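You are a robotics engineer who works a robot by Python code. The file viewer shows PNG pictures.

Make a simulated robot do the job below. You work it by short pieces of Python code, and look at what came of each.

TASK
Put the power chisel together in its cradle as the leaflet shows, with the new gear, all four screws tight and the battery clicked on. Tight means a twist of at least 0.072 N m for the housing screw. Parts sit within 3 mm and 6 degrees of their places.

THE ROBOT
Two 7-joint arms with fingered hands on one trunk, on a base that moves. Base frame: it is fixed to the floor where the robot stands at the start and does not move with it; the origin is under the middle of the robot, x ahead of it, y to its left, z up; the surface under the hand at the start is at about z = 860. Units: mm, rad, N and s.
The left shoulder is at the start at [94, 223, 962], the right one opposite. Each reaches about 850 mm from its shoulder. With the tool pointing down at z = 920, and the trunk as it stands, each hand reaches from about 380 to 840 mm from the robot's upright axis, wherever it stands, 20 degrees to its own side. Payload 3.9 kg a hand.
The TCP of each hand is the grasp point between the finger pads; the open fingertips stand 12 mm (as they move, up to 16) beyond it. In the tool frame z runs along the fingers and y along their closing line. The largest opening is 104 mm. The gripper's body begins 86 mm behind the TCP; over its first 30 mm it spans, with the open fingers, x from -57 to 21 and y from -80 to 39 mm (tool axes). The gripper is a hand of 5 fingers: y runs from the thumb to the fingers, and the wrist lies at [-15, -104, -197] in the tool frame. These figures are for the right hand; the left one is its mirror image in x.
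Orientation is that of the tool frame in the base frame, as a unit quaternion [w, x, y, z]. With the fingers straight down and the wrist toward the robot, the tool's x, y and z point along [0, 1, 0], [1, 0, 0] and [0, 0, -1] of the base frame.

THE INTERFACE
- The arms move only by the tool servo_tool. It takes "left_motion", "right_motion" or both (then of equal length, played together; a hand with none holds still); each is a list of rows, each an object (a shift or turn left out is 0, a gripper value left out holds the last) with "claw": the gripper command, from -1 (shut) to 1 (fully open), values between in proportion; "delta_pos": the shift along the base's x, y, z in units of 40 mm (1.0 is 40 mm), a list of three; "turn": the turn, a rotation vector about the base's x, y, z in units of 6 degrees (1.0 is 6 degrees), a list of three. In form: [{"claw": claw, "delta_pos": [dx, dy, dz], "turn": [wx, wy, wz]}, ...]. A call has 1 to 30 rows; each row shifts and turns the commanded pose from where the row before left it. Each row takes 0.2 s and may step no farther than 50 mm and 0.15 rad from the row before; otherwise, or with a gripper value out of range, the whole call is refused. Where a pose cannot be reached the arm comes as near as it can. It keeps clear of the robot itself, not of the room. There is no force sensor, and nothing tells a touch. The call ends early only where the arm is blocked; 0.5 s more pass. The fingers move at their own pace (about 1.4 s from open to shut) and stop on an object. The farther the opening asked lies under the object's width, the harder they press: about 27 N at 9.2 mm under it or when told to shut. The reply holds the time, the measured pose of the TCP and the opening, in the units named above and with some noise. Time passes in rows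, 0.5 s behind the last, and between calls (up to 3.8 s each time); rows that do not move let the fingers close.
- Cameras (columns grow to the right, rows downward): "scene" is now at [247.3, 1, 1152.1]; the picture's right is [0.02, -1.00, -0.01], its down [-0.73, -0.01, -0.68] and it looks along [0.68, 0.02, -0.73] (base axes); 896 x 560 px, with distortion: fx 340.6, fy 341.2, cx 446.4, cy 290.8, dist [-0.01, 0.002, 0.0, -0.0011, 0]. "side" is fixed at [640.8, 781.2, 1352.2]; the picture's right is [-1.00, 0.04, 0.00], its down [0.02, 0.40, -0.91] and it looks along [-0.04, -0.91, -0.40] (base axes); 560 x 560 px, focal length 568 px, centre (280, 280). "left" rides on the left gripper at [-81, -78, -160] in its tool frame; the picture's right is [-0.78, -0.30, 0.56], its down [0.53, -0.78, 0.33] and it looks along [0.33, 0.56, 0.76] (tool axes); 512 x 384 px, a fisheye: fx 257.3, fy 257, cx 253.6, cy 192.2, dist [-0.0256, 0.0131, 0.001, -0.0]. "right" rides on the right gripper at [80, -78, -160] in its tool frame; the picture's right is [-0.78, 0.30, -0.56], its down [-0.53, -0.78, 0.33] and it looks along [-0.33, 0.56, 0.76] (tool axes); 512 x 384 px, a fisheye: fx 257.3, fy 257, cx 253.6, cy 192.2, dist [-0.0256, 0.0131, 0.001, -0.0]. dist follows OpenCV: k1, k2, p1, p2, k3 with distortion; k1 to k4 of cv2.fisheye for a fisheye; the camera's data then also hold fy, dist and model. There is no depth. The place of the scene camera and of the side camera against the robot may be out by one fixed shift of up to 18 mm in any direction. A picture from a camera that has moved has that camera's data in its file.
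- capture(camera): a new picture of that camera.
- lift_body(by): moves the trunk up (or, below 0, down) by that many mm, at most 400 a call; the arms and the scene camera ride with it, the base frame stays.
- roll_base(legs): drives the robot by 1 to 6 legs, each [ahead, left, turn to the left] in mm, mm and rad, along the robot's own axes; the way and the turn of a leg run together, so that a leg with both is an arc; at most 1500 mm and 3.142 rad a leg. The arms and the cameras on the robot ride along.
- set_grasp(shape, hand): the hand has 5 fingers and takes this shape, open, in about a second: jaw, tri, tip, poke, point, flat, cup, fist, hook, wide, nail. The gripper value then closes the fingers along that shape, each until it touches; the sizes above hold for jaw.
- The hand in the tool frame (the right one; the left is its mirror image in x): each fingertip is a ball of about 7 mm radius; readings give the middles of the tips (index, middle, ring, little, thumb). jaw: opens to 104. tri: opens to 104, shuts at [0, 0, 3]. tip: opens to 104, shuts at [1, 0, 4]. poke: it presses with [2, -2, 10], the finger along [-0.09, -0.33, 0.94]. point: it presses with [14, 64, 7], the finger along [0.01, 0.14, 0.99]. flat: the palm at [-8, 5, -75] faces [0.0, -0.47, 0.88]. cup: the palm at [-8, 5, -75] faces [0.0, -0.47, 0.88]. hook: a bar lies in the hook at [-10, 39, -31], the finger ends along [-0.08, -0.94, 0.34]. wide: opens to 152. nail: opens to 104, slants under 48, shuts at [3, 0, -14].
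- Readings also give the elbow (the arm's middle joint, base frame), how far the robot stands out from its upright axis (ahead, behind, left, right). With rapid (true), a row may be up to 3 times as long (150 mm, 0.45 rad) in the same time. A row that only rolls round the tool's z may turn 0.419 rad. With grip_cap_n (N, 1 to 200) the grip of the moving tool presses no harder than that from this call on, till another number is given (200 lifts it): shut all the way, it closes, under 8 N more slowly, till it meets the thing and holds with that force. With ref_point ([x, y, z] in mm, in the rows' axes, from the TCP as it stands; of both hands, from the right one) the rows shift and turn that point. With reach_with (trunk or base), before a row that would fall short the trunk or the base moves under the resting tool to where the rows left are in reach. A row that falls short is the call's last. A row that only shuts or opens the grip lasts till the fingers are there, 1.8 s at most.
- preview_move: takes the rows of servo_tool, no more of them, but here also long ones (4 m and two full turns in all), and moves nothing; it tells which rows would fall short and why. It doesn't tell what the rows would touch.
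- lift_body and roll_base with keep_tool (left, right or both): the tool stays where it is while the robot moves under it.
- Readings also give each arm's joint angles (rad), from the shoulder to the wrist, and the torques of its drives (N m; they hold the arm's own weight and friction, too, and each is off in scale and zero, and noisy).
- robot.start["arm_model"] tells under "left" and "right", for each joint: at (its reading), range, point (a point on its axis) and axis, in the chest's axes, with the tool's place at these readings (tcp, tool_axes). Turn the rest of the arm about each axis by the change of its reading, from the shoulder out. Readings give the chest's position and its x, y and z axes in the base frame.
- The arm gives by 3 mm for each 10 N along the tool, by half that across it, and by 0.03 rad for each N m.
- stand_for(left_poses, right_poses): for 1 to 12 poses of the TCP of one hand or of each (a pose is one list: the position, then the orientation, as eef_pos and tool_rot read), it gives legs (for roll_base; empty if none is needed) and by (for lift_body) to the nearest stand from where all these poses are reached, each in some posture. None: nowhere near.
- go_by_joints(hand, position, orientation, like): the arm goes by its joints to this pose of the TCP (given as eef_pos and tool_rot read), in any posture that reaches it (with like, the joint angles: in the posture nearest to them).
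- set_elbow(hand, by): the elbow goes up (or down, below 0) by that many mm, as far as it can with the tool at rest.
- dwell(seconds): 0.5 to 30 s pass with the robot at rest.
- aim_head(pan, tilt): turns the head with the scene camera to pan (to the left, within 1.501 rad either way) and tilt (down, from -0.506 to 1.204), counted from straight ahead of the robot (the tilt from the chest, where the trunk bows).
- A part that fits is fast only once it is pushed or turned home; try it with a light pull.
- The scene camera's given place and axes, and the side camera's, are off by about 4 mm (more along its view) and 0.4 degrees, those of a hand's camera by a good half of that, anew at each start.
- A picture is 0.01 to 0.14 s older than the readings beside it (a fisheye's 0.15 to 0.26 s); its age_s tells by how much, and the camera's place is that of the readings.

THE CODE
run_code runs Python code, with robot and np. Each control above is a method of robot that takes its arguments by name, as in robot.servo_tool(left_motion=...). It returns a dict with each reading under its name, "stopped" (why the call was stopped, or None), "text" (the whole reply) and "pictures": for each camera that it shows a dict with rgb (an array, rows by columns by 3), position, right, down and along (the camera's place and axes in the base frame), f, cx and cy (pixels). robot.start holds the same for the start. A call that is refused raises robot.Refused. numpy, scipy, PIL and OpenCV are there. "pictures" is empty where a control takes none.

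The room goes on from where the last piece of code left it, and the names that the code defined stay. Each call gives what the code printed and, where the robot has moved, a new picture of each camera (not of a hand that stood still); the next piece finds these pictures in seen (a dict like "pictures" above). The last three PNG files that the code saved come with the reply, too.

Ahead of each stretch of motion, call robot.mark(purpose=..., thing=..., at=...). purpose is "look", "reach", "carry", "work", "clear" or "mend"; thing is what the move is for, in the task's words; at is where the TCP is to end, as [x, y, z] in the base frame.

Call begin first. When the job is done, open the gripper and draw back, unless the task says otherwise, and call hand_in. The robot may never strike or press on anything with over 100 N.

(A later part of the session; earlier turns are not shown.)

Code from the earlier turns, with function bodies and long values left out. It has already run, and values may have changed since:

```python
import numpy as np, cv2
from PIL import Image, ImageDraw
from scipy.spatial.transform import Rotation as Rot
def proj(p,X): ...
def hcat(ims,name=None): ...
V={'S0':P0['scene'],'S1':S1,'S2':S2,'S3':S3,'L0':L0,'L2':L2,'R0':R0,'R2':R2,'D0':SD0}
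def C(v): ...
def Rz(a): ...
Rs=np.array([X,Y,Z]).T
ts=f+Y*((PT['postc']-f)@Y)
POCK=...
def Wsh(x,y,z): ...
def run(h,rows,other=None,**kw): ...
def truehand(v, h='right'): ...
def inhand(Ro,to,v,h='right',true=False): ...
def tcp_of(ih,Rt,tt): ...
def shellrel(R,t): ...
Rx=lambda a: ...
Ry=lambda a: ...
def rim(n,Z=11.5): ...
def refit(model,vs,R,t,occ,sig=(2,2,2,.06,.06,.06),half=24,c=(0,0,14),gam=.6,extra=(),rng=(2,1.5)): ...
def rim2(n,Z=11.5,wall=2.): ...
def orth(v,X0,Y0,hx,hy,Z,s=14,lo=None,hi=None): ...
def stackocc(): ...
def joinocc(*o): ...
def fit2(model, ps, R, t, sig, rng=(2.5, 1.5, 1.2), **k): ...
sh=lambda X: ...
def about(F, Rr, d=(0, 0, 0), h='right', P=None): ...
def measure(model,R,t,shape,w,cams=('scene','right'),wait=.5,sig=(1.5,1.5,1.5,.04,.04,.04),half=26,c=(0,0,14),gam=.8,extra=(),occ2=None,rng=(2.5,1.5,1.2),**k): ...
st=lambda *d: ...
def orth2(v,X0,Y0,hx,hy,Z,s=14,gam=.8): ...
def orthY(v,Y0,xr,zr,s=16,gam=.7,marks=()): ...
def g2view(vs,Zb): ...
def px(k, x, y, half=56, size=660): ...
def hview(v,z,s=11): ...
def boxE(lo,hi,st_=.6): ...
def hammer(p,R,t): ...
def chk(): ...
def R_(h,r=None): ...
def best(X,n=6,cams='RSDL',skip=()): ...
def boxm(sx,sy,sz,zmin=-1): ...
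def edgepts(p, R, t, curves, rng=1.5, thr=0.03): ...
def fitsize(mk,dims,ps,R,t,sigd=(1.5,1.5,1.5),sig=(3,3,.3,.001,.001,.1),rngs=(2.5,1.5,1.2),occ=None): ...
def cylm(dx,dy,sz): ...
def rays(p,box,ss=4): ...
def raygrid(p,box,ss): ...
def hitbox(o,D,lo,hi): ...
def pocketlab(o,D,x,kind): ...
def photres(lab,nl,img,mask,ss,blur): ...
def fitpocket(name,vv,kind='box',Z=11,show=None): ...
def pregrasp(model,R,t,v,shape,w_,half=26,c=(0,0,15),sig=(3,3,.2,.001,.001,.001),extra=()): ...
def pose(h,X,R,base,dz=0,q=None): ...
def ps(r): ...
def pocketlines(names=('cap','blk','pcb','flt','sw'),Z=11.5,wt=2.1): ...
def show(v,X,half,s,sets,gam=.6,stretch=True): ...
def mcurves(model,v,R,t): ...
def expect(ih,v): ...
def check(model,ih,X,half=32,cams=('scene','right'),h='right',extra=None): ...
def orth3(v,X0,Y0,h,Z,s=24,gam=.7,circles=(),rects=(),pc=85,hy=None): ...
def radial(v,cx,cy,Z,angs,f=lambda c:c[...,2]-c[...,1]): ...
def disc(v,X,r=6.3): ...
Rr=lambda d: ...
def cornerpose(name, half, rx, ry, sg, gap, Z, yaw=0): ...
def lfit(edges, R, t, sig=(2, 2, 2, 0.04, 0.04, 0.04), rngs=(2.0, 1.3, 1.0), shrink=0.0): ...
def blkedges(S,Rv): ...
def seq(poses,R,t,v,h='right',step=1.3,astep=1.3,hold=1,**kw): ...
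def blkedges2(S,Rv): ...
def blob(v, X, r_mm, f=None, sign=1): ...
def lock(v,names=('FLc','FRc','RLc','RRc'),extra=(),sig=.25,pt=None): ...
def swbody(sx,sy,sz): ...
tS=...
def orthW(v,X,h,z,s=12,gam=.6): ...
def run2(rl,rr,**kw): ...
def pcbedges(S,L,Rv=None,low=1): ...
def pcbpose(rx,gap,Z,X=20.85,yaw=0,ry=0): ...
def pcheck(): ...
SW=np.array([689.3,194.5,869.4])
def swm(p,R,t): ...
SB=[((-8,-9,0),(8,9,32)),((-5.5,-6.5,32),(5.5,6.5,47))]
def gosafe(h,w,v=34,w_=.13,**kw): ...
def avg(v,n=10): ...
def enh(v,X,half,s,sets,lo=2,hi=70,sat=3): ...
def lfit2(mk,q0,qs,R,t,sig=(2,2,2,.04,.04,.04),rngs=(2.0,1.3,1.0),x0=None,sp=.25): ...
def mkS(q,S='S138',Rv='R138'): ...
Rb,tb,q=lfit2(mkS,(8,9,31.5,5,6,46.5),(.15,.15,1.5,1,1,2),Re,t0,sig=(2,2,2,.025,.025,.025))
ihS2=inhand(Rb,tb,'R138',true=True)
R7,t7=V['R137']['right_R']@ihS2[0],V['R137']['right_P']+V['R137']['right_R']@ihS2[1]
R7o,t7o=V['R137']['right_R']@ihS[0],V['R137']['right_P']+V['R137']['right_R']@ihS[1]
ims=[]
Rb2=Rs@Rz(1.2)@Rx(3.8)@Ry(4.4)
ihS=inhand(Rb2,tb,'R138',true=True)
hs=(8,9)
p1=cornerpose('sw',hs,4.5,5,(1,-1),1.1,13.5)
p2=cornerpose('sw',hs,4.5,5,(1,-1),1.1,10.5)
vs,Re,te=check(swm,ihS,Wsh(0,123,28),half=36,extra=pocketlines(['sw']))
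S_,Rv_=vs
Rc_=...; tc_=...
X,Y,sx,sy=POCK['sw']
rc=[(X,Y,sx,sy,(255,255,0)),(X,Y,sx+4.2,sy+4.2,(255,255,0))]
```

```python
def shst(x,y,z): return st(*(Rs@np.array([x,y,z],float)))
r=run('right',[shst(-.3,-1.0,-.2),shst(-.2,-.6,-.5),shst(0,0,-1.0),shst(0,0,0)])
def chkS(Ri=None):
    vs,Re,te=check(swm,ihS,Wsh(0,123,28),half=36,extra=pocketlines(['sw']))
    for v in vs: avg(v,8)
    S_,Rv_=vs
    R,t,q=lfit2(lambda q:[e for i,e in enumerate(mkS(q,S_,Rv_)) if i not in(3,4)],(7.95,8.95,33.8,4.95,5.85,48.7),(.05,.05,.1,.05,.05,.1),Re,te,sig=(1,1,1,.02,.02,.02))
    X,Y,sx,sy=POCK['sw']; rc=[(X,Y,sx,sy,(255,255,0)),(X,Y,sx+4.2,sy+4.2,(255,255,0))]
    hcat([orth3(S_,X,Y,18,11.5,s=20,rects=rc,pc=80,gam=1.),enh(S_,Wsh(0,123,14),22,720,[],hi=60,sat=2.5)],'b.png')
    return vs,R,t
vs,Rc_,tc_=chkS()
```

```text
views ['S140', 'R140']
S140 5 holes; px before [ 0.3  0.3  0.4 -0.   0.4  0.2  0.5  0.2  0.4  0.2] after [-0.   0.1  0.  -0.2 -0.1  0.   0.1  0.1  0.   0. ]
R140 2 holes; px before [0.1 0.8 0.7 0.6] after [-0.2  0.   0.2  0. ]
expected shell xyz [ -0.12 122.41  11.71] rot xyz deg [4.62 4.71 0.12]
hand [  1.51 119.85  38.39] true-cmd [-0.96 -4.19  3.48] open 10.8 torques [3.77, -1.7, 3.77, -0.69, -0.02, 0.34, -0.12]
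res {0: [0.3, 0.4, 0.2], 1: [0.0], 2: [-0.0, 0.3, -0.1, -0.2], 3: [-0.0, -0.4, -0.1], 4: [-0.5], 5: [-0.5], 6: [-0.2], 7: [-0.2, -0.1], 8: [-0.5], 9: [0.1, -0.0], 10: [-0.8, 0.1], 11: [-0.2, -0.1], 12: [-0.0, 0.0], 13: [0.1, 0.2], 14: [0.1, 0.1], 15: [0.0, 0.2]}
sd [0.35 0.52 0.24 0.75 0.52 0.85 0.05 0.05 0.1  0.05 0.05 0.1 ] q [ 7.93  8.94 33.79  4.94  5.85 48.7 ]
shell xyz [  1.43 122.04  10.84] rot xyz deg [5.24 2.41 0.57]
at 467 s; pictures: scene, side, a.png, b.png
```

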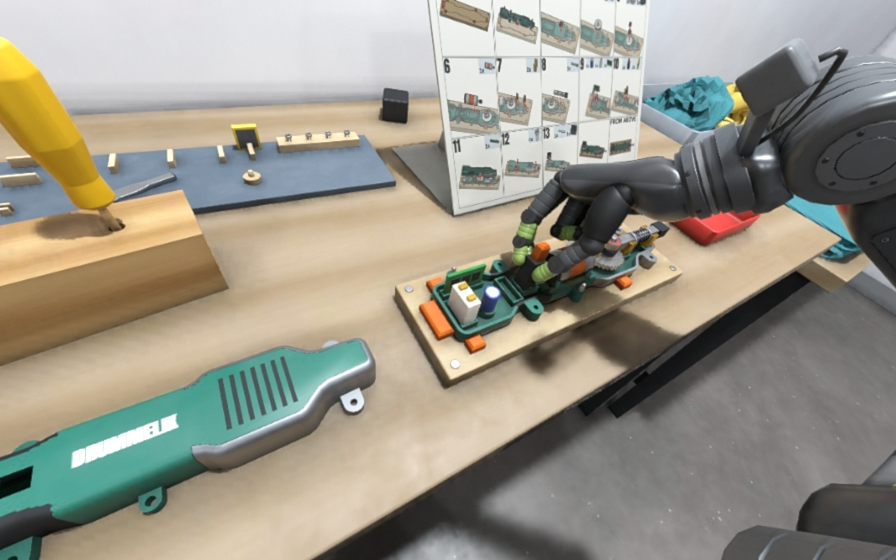

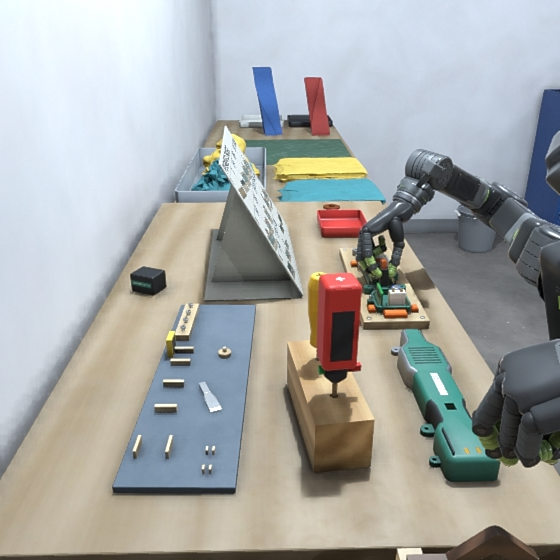

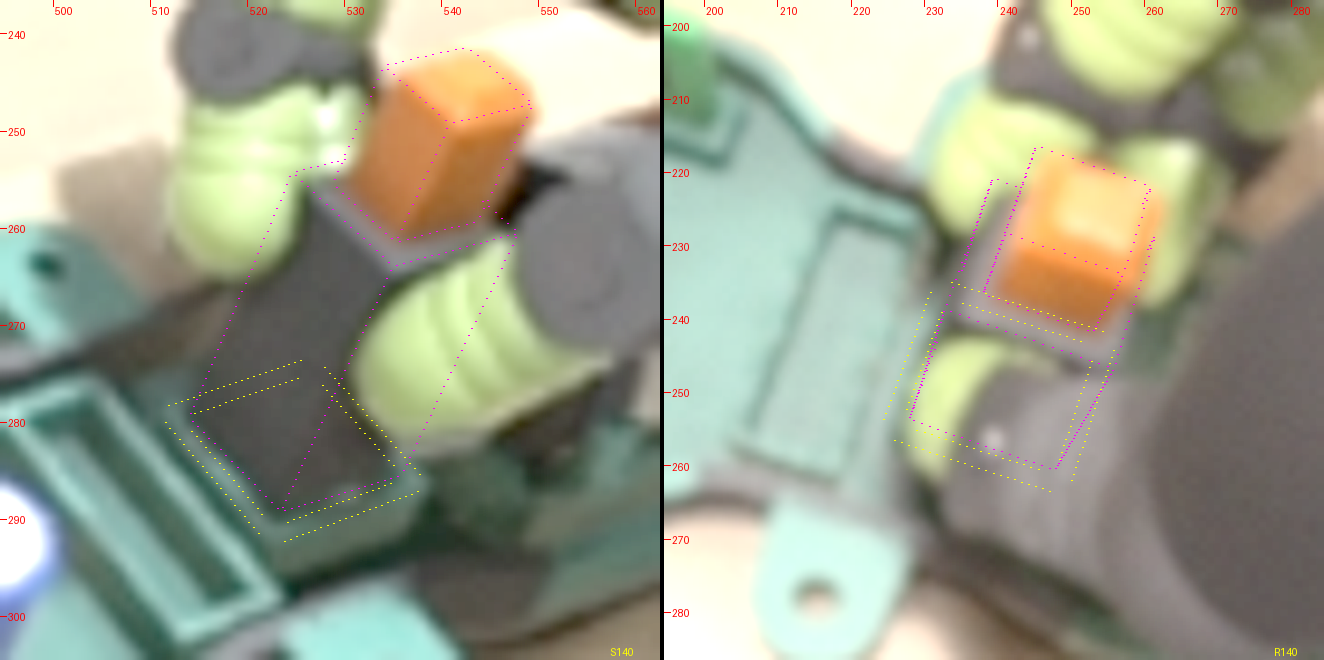

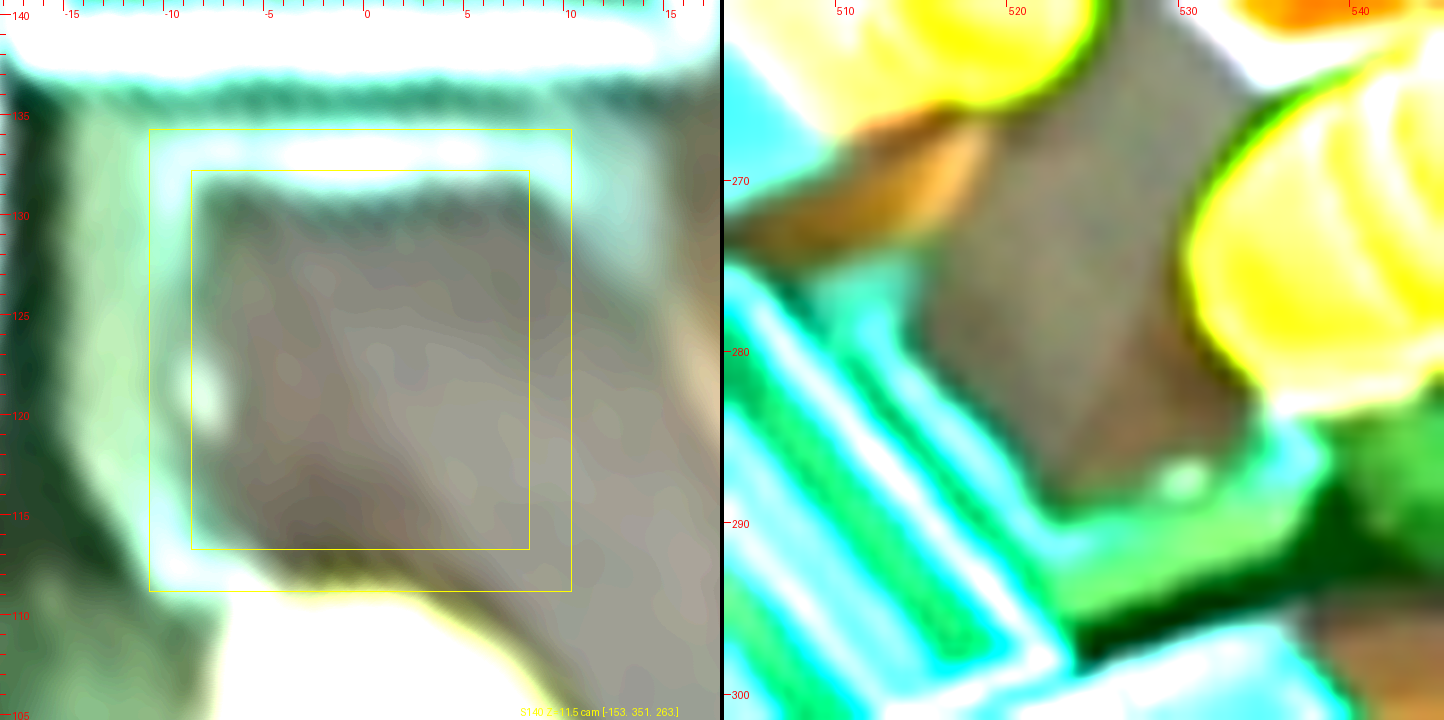

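```python
def prof(v,A,B,perp,Z=11.5,n=9):
    s=np.linspace(0,1,29); out=[]
    for k in np.linspace(-1,1,n):
        Pp=np.array(A)[None]*(1-s[:,None])+np.array(B)[None]*s[:,None]+k*np.array(perp)
        W=ts+np.c_[Pp,np.full(len(s),Z)]@Rs.T; uv=proj(C(v),W)
        out.append(cv2.remap(V[v]['f32'].astype(np.float32),uv[:,0:1].astype(np.float32),uv[:,1:2].astype(np.float32),cv2.INTER_CUBIC)[:,0])
    return np.mean(out,0)
np.set_printoptions(linewidth=220)
for nm,A,B,pp in [('near Y127',(-14,127),(0,127),(0,1.2)),('near Y116.5',(-14,116.5),(0,116.5),(0,1)),('rear X5',(5,137),(5,123),(1.5,0)),('rear X-4',(-4,137),(-4,123),(1.5,0))]:
    print(nm, np.linspace(A[0] if A[0]!=B[0] else A[1],B[0] if A[0]!=B[0] else B[1],29)[::1].round(1))
    for v in ['S138','S139','S140']:
        c=prof(v,A,B,pp); print(v,'G  ',c[:,1].round().astype(int)); 
    for v in ['S138','S139','S140']:
        c=prof(v,A,B,pp); print(v,'G-R',(c[:,1]-c[:,0]).round().astype(int))
for S_,Rv_ in [('S138','R138'),('S139','R139'),('S140','R140')]:
    Re,te=expect(ihS,Rv_)
    R,t,q=lfit2(lambda q:mkS(q,S_,Rv_),(7.92,8.93,33.8,4.94,5.84,48.7),(.01,)*6,Re,te,sig=(1.5,1.5,1.5,.04,.04,.02))
    print(' corners',[sh(t+R@np.array([a*8,b*9,0])).round(1) for a,b in((1,-1),(1,1),(-1,1),(-1,-1))])
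```

```text
near Y127 [-14.  -13.5 -13.  -12.5 -12.  -11.5 -11.  -10.5 -10.   -9.5  -9.   -8.5  -8.   -7.5  -7.   -6.5  -6.   -5.5  -5.   -4.5  -4.   -3.5  -3.   -2.5  -2.   -1.5  -1.   -0.5   0. ]
S138 G   [38 42 44 44 44 45 47 51 56 60 60 55 46 38 34 33 34 34 33 33 33 33 32 32 32 32 32 32 32]
S139 G   [37 41 43 43 43 44 44 44 44 45 45 41 35 30 27 26 26 26 26 26 25 24 24 24 24 25 25 24 24]
S140 G   [38 42 43 44 44 46 46 46 45 44 40 36 31 29 28 27 27 26 25 25 25 25 26 26 26 26 26 25 25]
S138 G-R [ 8  9 10 11 11 12 13 14 14 14 13 12 11 10  9  8  8  8  7  7  7  7  7  7  7  7  8  8  8]
S139 G-R [ 9 10 10 11 12 13 14 14 14 13 12 10  8  6  4  3  2  1  0  0  0  0  0  0  0  0  0  0  0]
S140 G-R [ 9 10 10 11 12 13 13 14 14 14 13 11  9  7  5  3  2  1  1  0  0  0  0  0  0  0  0  0  0]
near Y116.5 [-14.  -13.5 -13.  -12.5 -12.  -11.5 -11.  -10.5 -10.   -9.5  -9.   -8.5  -8.   -7.5  -7.   -6.5  -6.   -5.5  -5.   -4.5  -4.   -3.5  -3.   -2.5  -2.   -1.5  -1.   -0.5   0. ]
S138 G   [27 33 40 43 45 46 47 49 52 53 49 41 33 27 23 22 22 22 22 23 24 24 24 24 24 24 24 24 24]
S139 G   [27 34 41 44 45 44 41 37 33 31 30 28 28 26 25 25 24 24 23 23 22 22 22 21 20 20 19 19 20]
S140 G   [28 37 44 48 50 51 52 52 50 46 40 35 31 28 25 24 23 23 22 22 22 21 21 21 21 21 21 22 22]
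S138 G-R [ 9  9 10 11 11 12 12 12 12 12 11 10  9  8  7  7  6  5  4  3  2  1  1  0  0  0 -1 -1 -1]
S139 G-R [ 8  9  9  9 10 10  9  9  8  8  7  6  5  5  4  3  2  1  1  0  0 -1 -1 -1 -1 -1 -1 -1 -1]
S140 G-R [ 8  9 10 11 12 13 14 15 15 15 13 11  9  6  4  2  1  0 -1 -1 -2 -2 -1 -1 -1 -1 -1 -1 -1]
rear X5 [137.  136.5 136.  135.5 135.  134.5 134.  133.5 133.  132.5 132.  131.5 131.  130.5 130.  129.5 129.  128.5 128.  127.5 127.  126.5 126.  125.5 125.  124.5 124.  123.5 123. ]
S138 G   [62 45 35 32 33 37 40 43 44 43 40 37 34 32 30 30 30 30 29 29 28 27 26 26 25 25 25 25 26]
S139 G   [63 46 34 29 29 31 32 33 31 29 27 24 22 22 22 22 23 23 23 23 24 24 24 24 25 25 25 26 27]
S140 G   [59 43 34 32 37 46 55 61 62 57 49 39 30 25 23 23 24 24 25 25 25 25 25 25 25 26 27 28 28]
S138 G-R [23 20 18 16 14 14 13 13 13 13 12 12 12 11 11 10 10  9  9  8  7  6  5  3  2  1  0  0 -1]
S139 G-R [23 19 17 14 13 11 10  9  8  6  5  4  3  2  1  0  0  0 -1 -1  0  0  0  0  0  0  0  0  0]
S140 G-R [23 20 18 17 16 16 16 15 15 13 12 10  7  5  4  2  1  1  1  0  0  0  0  0  0  0  0  0  0]
rear X-4 [137.  136.5 136.  135.5 135.  134.5 134.  133.5 133.  132.5 132.  131.5 131.  130.5 130.  129.5 129.  128.5 128.  127.5 127.  126.5 126.  125.5 125.  124.5 124.  123.5 123. ]
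S138 G   [60 44 35 33 36 41 46 51 53 52 48 42 37 33 32 31 31 31 32 32 33 34 34 33 32 31 31 33 35]
S139 G   [59 43 34 32 33 35 38 40 42 42 39 35 30 26 24 23 24 24 25 25 25 26 25 25 25 26 26 26 26]
S140 G   [58 42 34 33 39 48 57 66 69 66 57 47 36 29 25 24 24 24 25 25 26 26 26 25 25 25 25 25 25]
S138 G-R [26 22 19 16 15 14 13 13 13 13 12 12 11 11 10 10  9  9  8  8  7  7  6  5  5  5  5  5  6]
S139 G-R [25 21 18 16 14 13 12 11 10  9  8  6  5  4  3  2  1  1  0  0  0  0 -1 -1 -1 -1 -1 -1  0]
S140 G-R [25 22 21 20 20 20 21 21 21 20 17 15 12  9  6  4  3  2  1  1  0  0  0  0  0 -1 -1 -1 -1]
res {0: [0.3, 0.4, 0.1], 1: [-0.1], 2: [-0.1, -0.5, 0.5], 3: [0.1, -0.0, 0.0], 4: [0.1], 5: [0.1, -0.4, -0.1], 6: [-0.2], 7: [-0.3], 8: [-0.2], 9: [-0.1, -0.2], 10: [-0.3], 11: [0.0, -0.2], 12: [-0.1, 0.2], 13: [-0.2, -0.0], 14: [-0.0, -0.0], 15: [0.2, 0.3], 16: [0.1, 0.0], 17: [0.0, 0.1]}
sd [0.26 0.3  0.2  0.43 0.38 0.93 0.01 0.01 0.01 0.01 0.01 0.01] q [ 7.92  8.93 33.8   4.94  5.84 48.7 ]
shell xyz [ -0.84 123.03  17.73] rot xyz deg [3.37 3.8  2.21]
 corners [array([  7.5, 114.4,  16.7]), array([  6.8, 132.3,  17.8]), array([ -9.1, 131.7,  18.8]), array([ -8.5, 113.7,  17.7])]
res {0: [0.3, 0.3, 0.0], 1: [0.0], 2: [-0.0, 0.0, -0.4, -0.6], 3: [0.0, 0.1, 0.1], 4: [-0.1], 5: [0.0, -0.4, -0.1], 6: [-0.2], 7: [-0.3], 8: [-0.2], 9: [-0.2, -0.2], 10: [-0.3], 11: [0.1, -0.2], 12: [-0.8, 0.1], 13: [-0.1, -0.1], 14: [-0.1, -0.0], 15: [0.2, 0.3], 16: [0.0, 0.0], 17: [0.0, 0.0]}
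sd [0.24 0.3  0.2  0.42 0.34 0.93 0.01 0.01 0.01 0.01 0.01 0.01] q [ 7.92  8.93 33.8   4.94  5.84 48.7 ]
shell xyz [  0.86 123.44  11.63] rot xyz deg [4.45 3.87 0.98]
 corners [array([  9. , 114.6,  10.4]), array([  8.7, 132.6,  11.8]), array([ -7.2, 132.3,  12.9]), array([ -7. , 114.3,  11.5])]
res {0: [0.3, 0.4, 0.1], 1: [0.0], 2: [-0.1, 0.3, -0.1, -0.2], 3: [-0.0, -0.0, 0.1], 4: [0.1], 5: [-0.0, -0.4, -0.1], 6: [-0.4], 7: [-0.5], 8: [-0.2], 9: [-0.2, -0.1], 10: [-0.5], 11: [0.1, -0.1], 12: [-0.8, 0.0], 13: [-0.2, -0.1], 14: [-0.0, 0.0], 15: [0.1, 0.2], 16: [0.1, 0.1], 17: [0.0, 0.2]}
sd [0.24 0.32 0.22 0.45 0.33 0.82 0.01 0.01 0.01 0.01 0.01 0.01] q [ 7.92  8.93 33.8   4.94  5.84 48.7 ]
shell xyz [  1.34 122.22  10.76] rot xyz deg [5.53 2.56 0.57]
 corners [array([  9.4, 113.4,   9.5]), array([  9.3, 131.3,  11.3]), array([ -6.7, 131.1,  12. ]), array([ -6.6, 113.2,  10.2])]
at 467 s; pictures: none, as the robot has not moved
```

```python
r=run('right',[shst(0,0,1.4),shst(-.3,.1,1.3),shst(-1.0,.4,.3),shst(0,0,0)])
def chkS():
    vs,Re,te=check(swm,ihS,Wsh(0,123,28),half=36,extra=pocketlines(['sw']))
    for v in vs: avg(v,8)
    S_,Rv_=vs
    R,t,q=lfit2(lambda q:mkS(q,S_,Rv_),(7.92,8.93,33.4,4.94,5.84,48.3),(.01,)*6,Re,te,sig=(1.5,1.5,1.5,.04,.04,.02))
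    print(' corners',[sh(t+R@np.array([a*8,b*9,0])).round(1) for a,b in((1,-1),(1,1),(-1,1),(-1,-1))])
    X,Y,sx,sy=POCK['sw']; rc=[(X,Y,sx,sy,(255,255,0)),(X,Y,sx+4.2,sy+4.2,(255,255,0))]
    hcat([orth3(S_,X,Y,18,11.5,s=20,rects=rc,pc=92,gam=.8),enh(S_,Wsh(0,123,14),22,720,[],hi=60,sat=2.5)],'b.png')
    return vs,R,t
vs,Rc_,tc_=chkS()
```

```text
views ['S141', 'R141']
S141 5 holes; px before [ 0.4  0.4  0.3 -0.1  0.4  0.2  0.4  0.2  0.4  0.2] after [ 0.1  0.2 -0.  -0.2 -0.1  0.   0.1 -0.   0.   0. ]
R141 3 holes; px before [ 0.6 -0.2  0.9 -0.6  0.6  0.7] after [ 0.1 -0.   0.1 -0.3 -0.1  0.3]
expected shell xyz [ -1.94 123.23  13.19] rot xyz deg [ 4.59  4.74 -0.12]
hand [ -0.3  120.69  39.87] true-cmd [-1.46 -3.84  1.96] open 10.5 torques [4.63, -1.98, 5.01, -1.24, 0.07, 1.06, -0.02]
res {0: [0.2, 0.3, 0.1], 1: [-0.2], 2: [-0.6, -0.1, 0.8, -0.3], 3: [0.1, 0.3], 4: [0.1, -0.7], 5: [0.1, -0.3, 0.1], 6: [-0.2], 7: [-0.1], 8: [-0.2], 9: [-0.3, -0.3], 10: [-0.2], 11: [-0.1, -0.4], 12: [-0.2], 13: [-0.0, 0.0], 14: [0.0, 0.0], 15: [0.4, 0.5], 16: [-0.0, -0.0], 17: [0.0, 0.1]}
sd [0.28 0.36 0.2  0.54 0.45 1.01 0.01 0.01 0.01 0.01 0.01 0.01] q [ 7.92  8.93 33.4   4.94  5.84 48.3 ]
shell xyz [ -1.4  123.56  12.84] rot xyz deg [5.25 4.19 0.82]
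 corners [array([  6.7, 114.7,  11.4]), array([  6.5, 132.7,  13.1]), array([ -9.5, 132.4,  14.2]), array([ -9.3, 114.5,  12.6])]
at 469 s; pictures: scene, side, a.png, b.png
```

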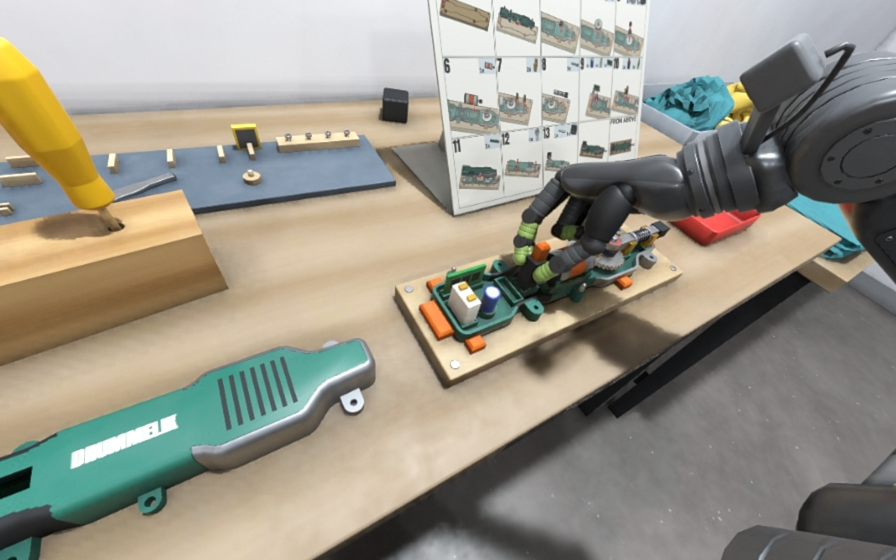

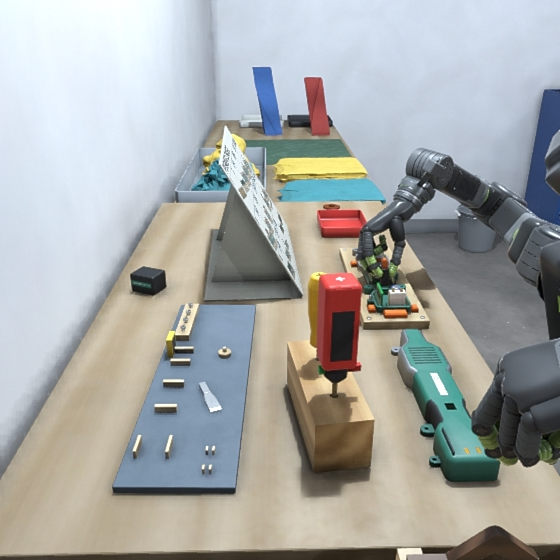

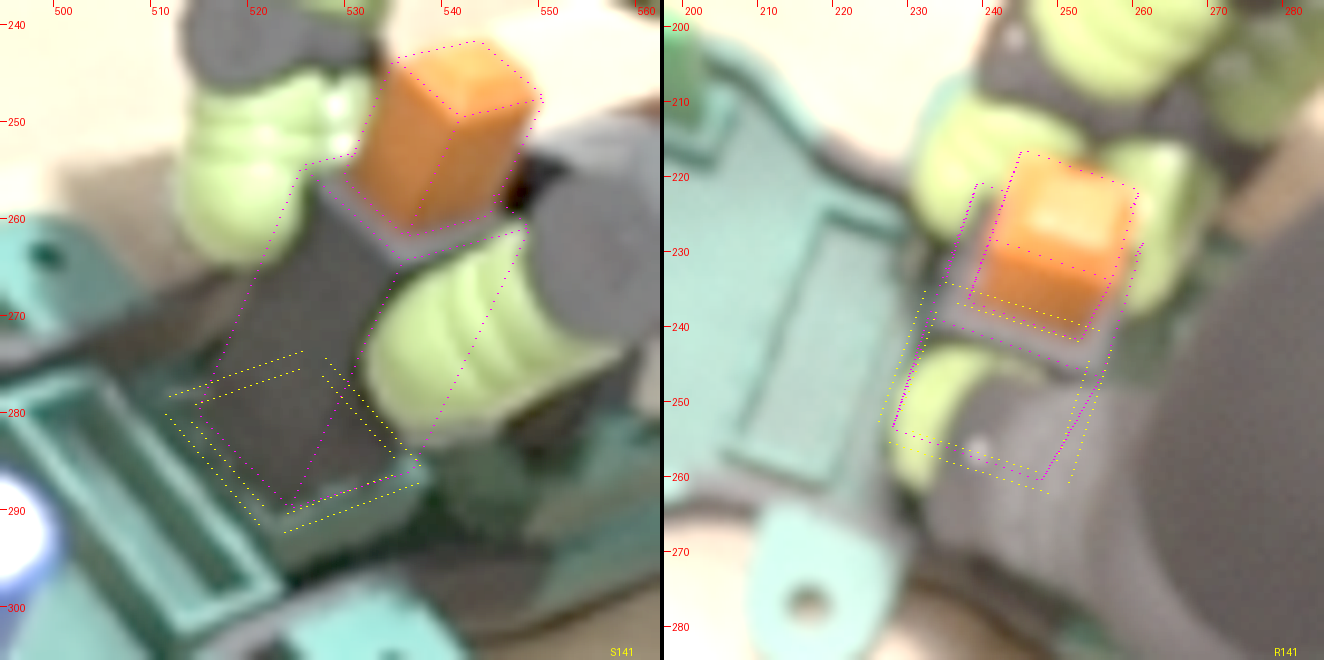

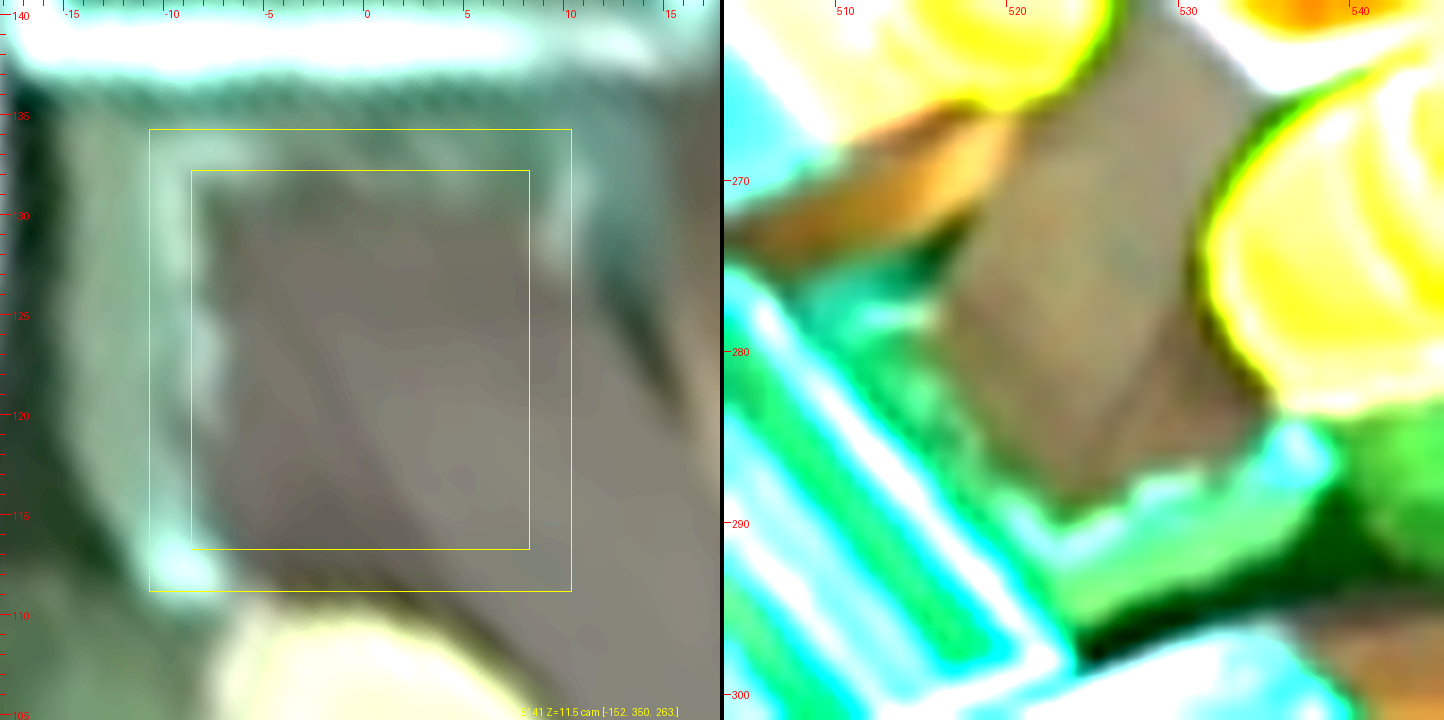

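```python
r=run('right',[shst(0,-.4,-1.2),shst(0,-.2,-1.1),shst(0,0,0)])
vs,Rc_,tc_=chkS()
```

```text
views ['S142', 'R142']
S142 5 holes; px before [ 0.4  0.4  0.4 -0.   0.4  0.2  0.5  0.2  0.4  0.2] after [ 0.   0.2  0.  -0.2 -0.1  0.   0.1 -0.   0.   0. ]
R142 3 holes; px before [0.3 0.8 0.6 0.6 0.  1.8] after [ 0.1 -0.1  0.1 -0.2 -0.2  0.3]
expected shell xyz [ -1.81 122.51  12.19] rot xyz deg [ 4.65  4.84 -0.23]
hand [ -0.12 119.94  38.87] true-cmd [-1.28 -3.99  3.26] open 10.7 torques [4.11, -2.05, 4.29, -0.74, 0.0, 0.4, -0.12]
res {0: [0.3, 0.1, -0.1], 1: [-0.2], 2: [0.1, -0.1, -0.2], 3: [-0.1, 0.1, 0.3], 4: [-0.1, 0.3], 5: [0.4, -0.1, 0.1], 6: [], 7: [-0.2], 8: [-0.2], 9: [-0.4, -0.4], 10: [-0.0], 11: [-0.1, -0.5], 12: [-0.4], 13: [0.1, 0.1], 14: [0.0, -0.0], 15: [0.4, 0.4], 16: [-0.1, -0.1], 17: [0.1, 0.1]}
sd [0.25 0.3  0.2  0.44 0.41 0.91 0.01 0.01 0.01 0.01 0.01 0.01] q [ 7.92  8.93 33.4   4.94  5.84 48.3 ]
shell xyz [ -1.78 123.42  12.21] rot xyz deg [ 5.53  5.35 -0.03]
 corners [array([  6.1, 114.5,  10.6]), array([  6.2, 132.4,  12.3]), array([ -9.7, 132.4,  13.8]), array([ -9.8, 114.4,  12.1])]
at 470 s; pictures: scene, side, a.png, b.png
```

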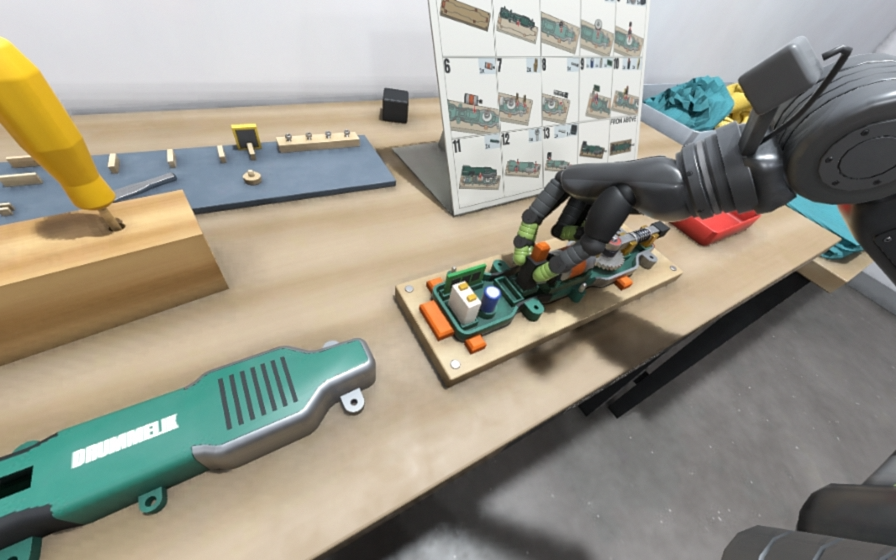

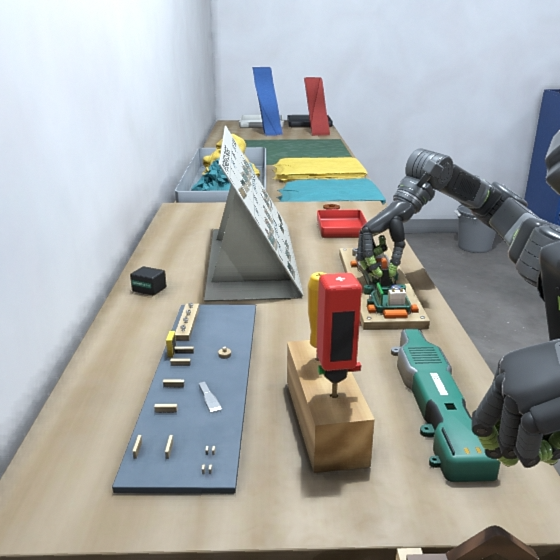

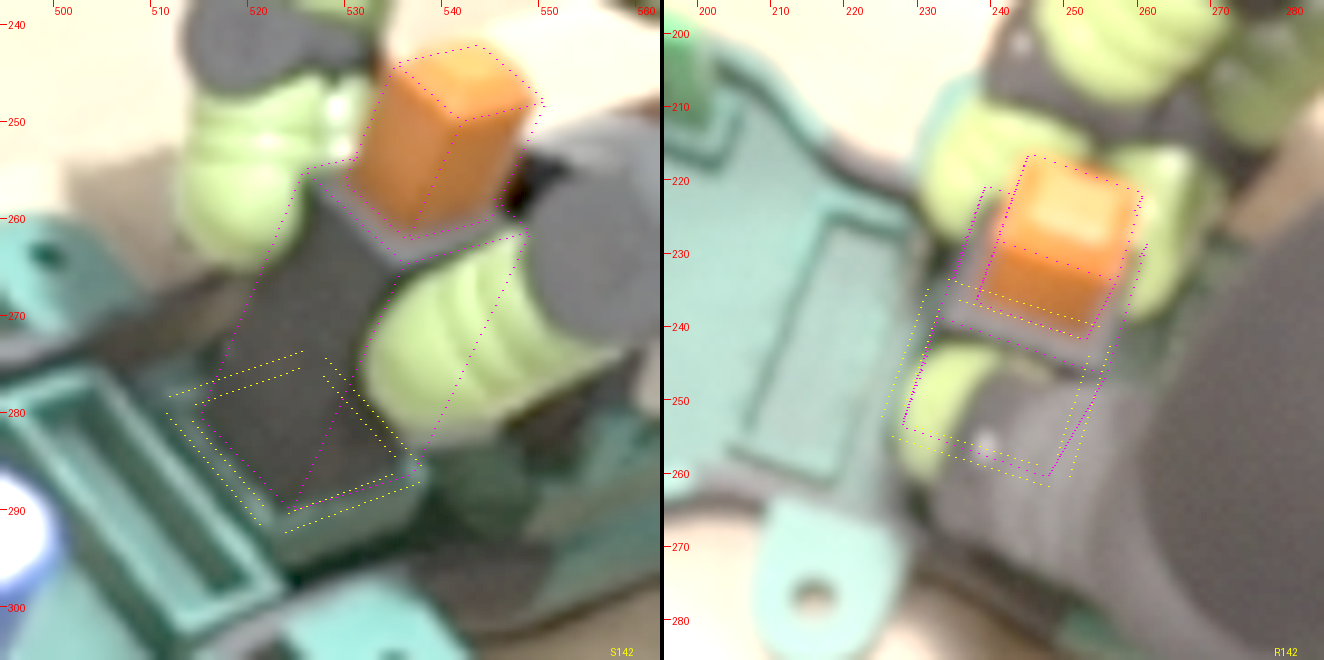

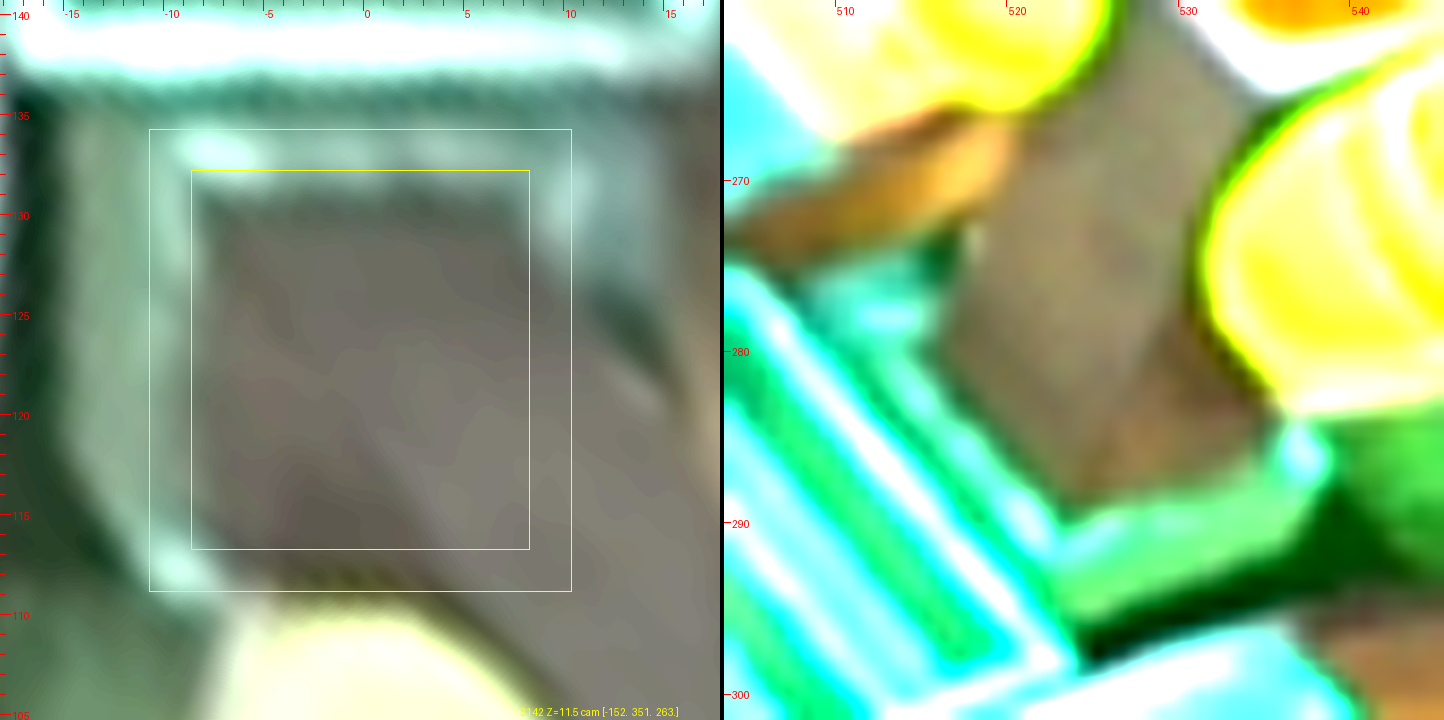

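```python
r=run('right',[shst(0,0,1.2),shst(1.0,0,.1),shst(0,0,0),shst(0,0,-1.2),shst(0,0,-1.0),shst(0,0,0)])
vs,Rc_,tc_=chkS()
```

```text
views ['S143', 'R143']
S143 5 holes; px before [ 0.3  0.2  0.3 -0.1  0.3  0.2  0.4  0.2  0.3  0.2] after [-0.   0.1  0.  -0.2 -0.   0.   0.1  0.  -0.   0.1]
R143 2 holes; px before [ 0.1 -0.4  0.4 -0.4] after [-0.1  0.   0.1 -0. ]
expected shell xyz [  0.02 123.57  11.07] rot xyz deg [4.57 4.69 0.  ]
hand [  1.64 121.04  37.76] true-cmd [-0.5  -2.91  3.05] open 10.8 torques [3.78, -2.19, 3.77, -0.68, 0.01, 0.31, -0.15]
res {0: [0.1, 0.4], 1: [0.2], 2: [0.6, -0.0, -0.8], 3: [-0.3, 0.1, 0.2], 4: [], 5: [0.3, -0.1, 0.0], 6: [-0.4], 7: [], 8: [-0.2], 9: [-0.2, -0.1], 10: [-0.1], 11: [-0.1, -0.3], 12: [-0.8, -0.1], 13: [-0.2, -0.1], 14: [-0.0, 0.0], 15: [0.0, 0.1], 16: [0.1, 0.1], 17: [0.0, -0.1]}
sd [0.33 0.34 0.2  0.48 0.46 1.05 0.01 0.01 0.01 0.01 0.01 0.01] q [ 7.92  8.93 33.4   4.94  5.84 48.3 ]
shell xyz [  0.3  123.04  11.74] rot xyz deg [2.92 4.42 0.93]
 corners [array([  8.4, 114.2,  10.7]), array([  8.1, 132.2,  11.6]), array([ -7.8, 131.9,  12.8]), array([ -7.5, 113.9,  11.9])]
at 472 s; pictures: scene, side, a.png, b.png
```

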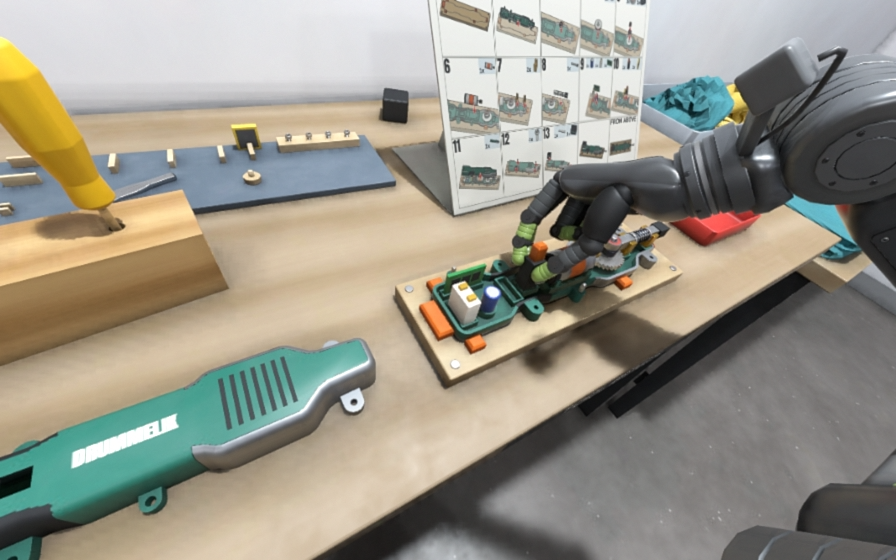

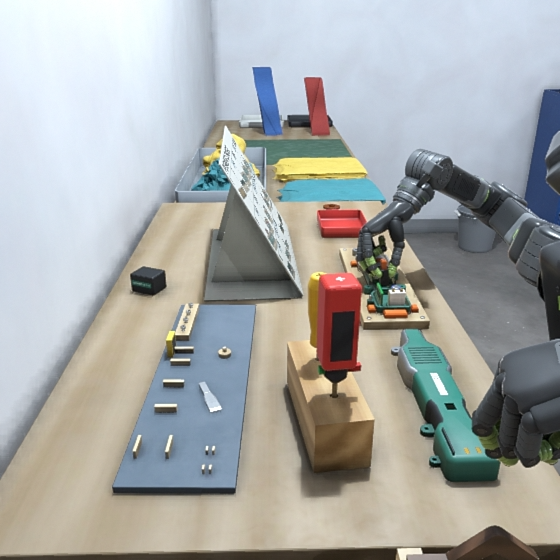

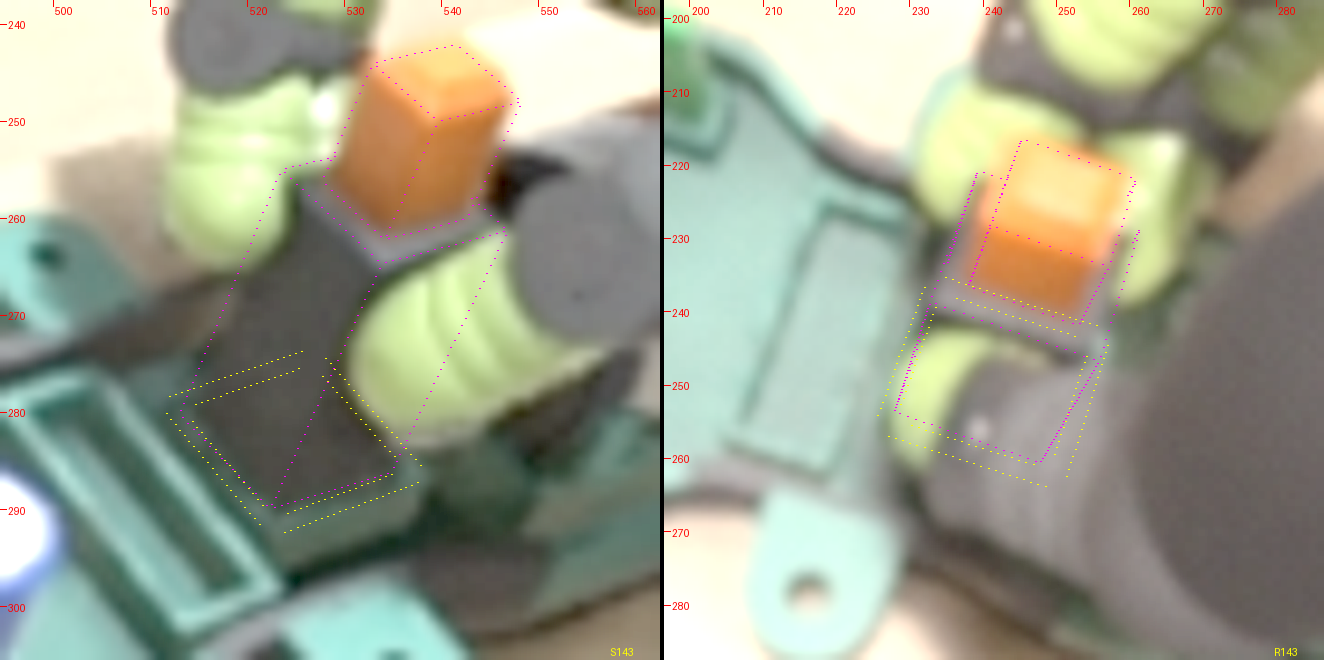

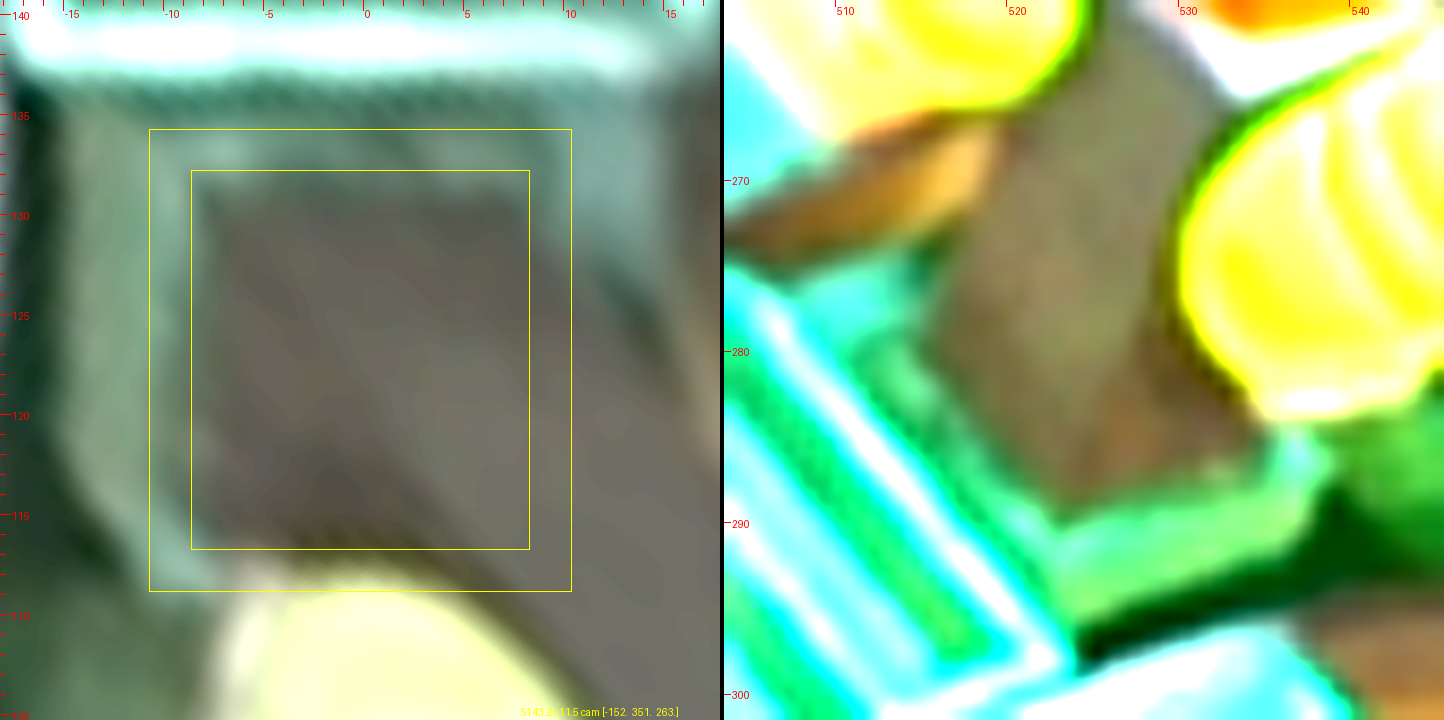

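```python
for k in range(138,144):
    v='R%d'%k; P=V[v]['right_P']; Rh=V[v]['right_R']; Pt,Rt=truehand(v)
    print(k,'meas',sh(P).round(2),np.degrees(Rot.from_matrix(Rh@V['R138']['right_R'].T).as_rotvec()).round(2),'locked',sh(Pt).round(2),'J',np.round(V[v]['rd']['right_joints'],4) if 'right_joints' in V[v]['rd'] else '')
print([k for k in V['R143']['rd']])
X,Y,sx,sy=POCK['sw']; rc=[(X,Y,sx,sy,(255,255,0)),(X,Y,sx+4.2,sy+4.2,(255,255,0))]
def orthG(v,X0,Y0,h,Z,s=14,lo=15,hi=65):
    a=np.arange(-h,h,1/s); b=np.arange(h,-h,-1/s); A,B=np.meshgrid(a,b); W=ts+np.stack([X0+A,Y0+B,Z+0*A],-1)@Rs.T; uv=proj(C(v),W.reshape(-1,3)).reshape(W.shape[:2]+(2,))
    im=cv2.remap(V[v].get('f32',V[v]['rgb']).astype(np.float32),uv[...,0].astype(np.float32),uv[...,1].astype(np.float32),cv2.INTER_LANCZOS4); m=im.mean(2,keepdims=True); im=m+(im-m)*2
    im=Image.fromarray((255*np.clip((im-lo)/(hi-lo),0,1)**.7).astype(np.uint8)); d=ImageDraw.Draw(im); P=lambda x,y:((x-X0+h)*s,(h-(y-Y0))*s)
    for x,y,sx,sy,col in rc: d.rectangle([P(x-sx/2,y+sy/2),P(x+sx/2,y-sy/2)],outline=col)
    d.text((5,5),v,fill=(255,0,0)); return im
a=hcat([orthG('S%d'%k,X,Y,17,11.5) for k in (138,139,140)],'t1.png'); b=hcat([orthG('S%d'%k,X,Y,17,11.5) for k in (141,142,143)],'t2.png')
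```

```text
138 meas [  0.14 121.51  43.63] [0. 0. 0.] locked [  0.42 121.01  44.5 ] J 
139 meas [  2.59 121.28  38.07] [ 0.75  0.26 -1.31] locked [  1.93 121.06  38.76] J 
140 meas [  2.21 120.77  38.06] [ 0.86  0.19 -1.19] locked [  1.51 119.85  38.39] J 
141 meas [  0.06 121.66  39.12] [ 0.77  0.39 -1.27] locked [ -0.3  120.69  39.87] J 
142 meas [  1.16 120.7   38.91] [ 0.84  0.4  -1.36] locked [ -0.12 119.94  38.87] J 
143 meas [  1.39 121.24  37.37] [ 0.76  0.26 -1.35] locked [  1.64 121.04  37.76] J 
['stopped', 'time', 'left_eef_pos', 'left_tool_rot', 'left_opening', 'left_shape', 'left_fingertips', 'left_joint angles', 'left_joint torques', 'left_elbow', 'right_eef_pos', 'right_tool_rot', 'right_opening', 'right_shape', 'right_fingertips', 'right_joint angles', 'right_joint torques', 'right_elbow', 'trunk travel left (down, up)', 'robot x, y, heading', 'stands out', 'chest position', 'chest axes', 'head pan, tilt']
at 472 s; pictures: t1.png, t2.png
```

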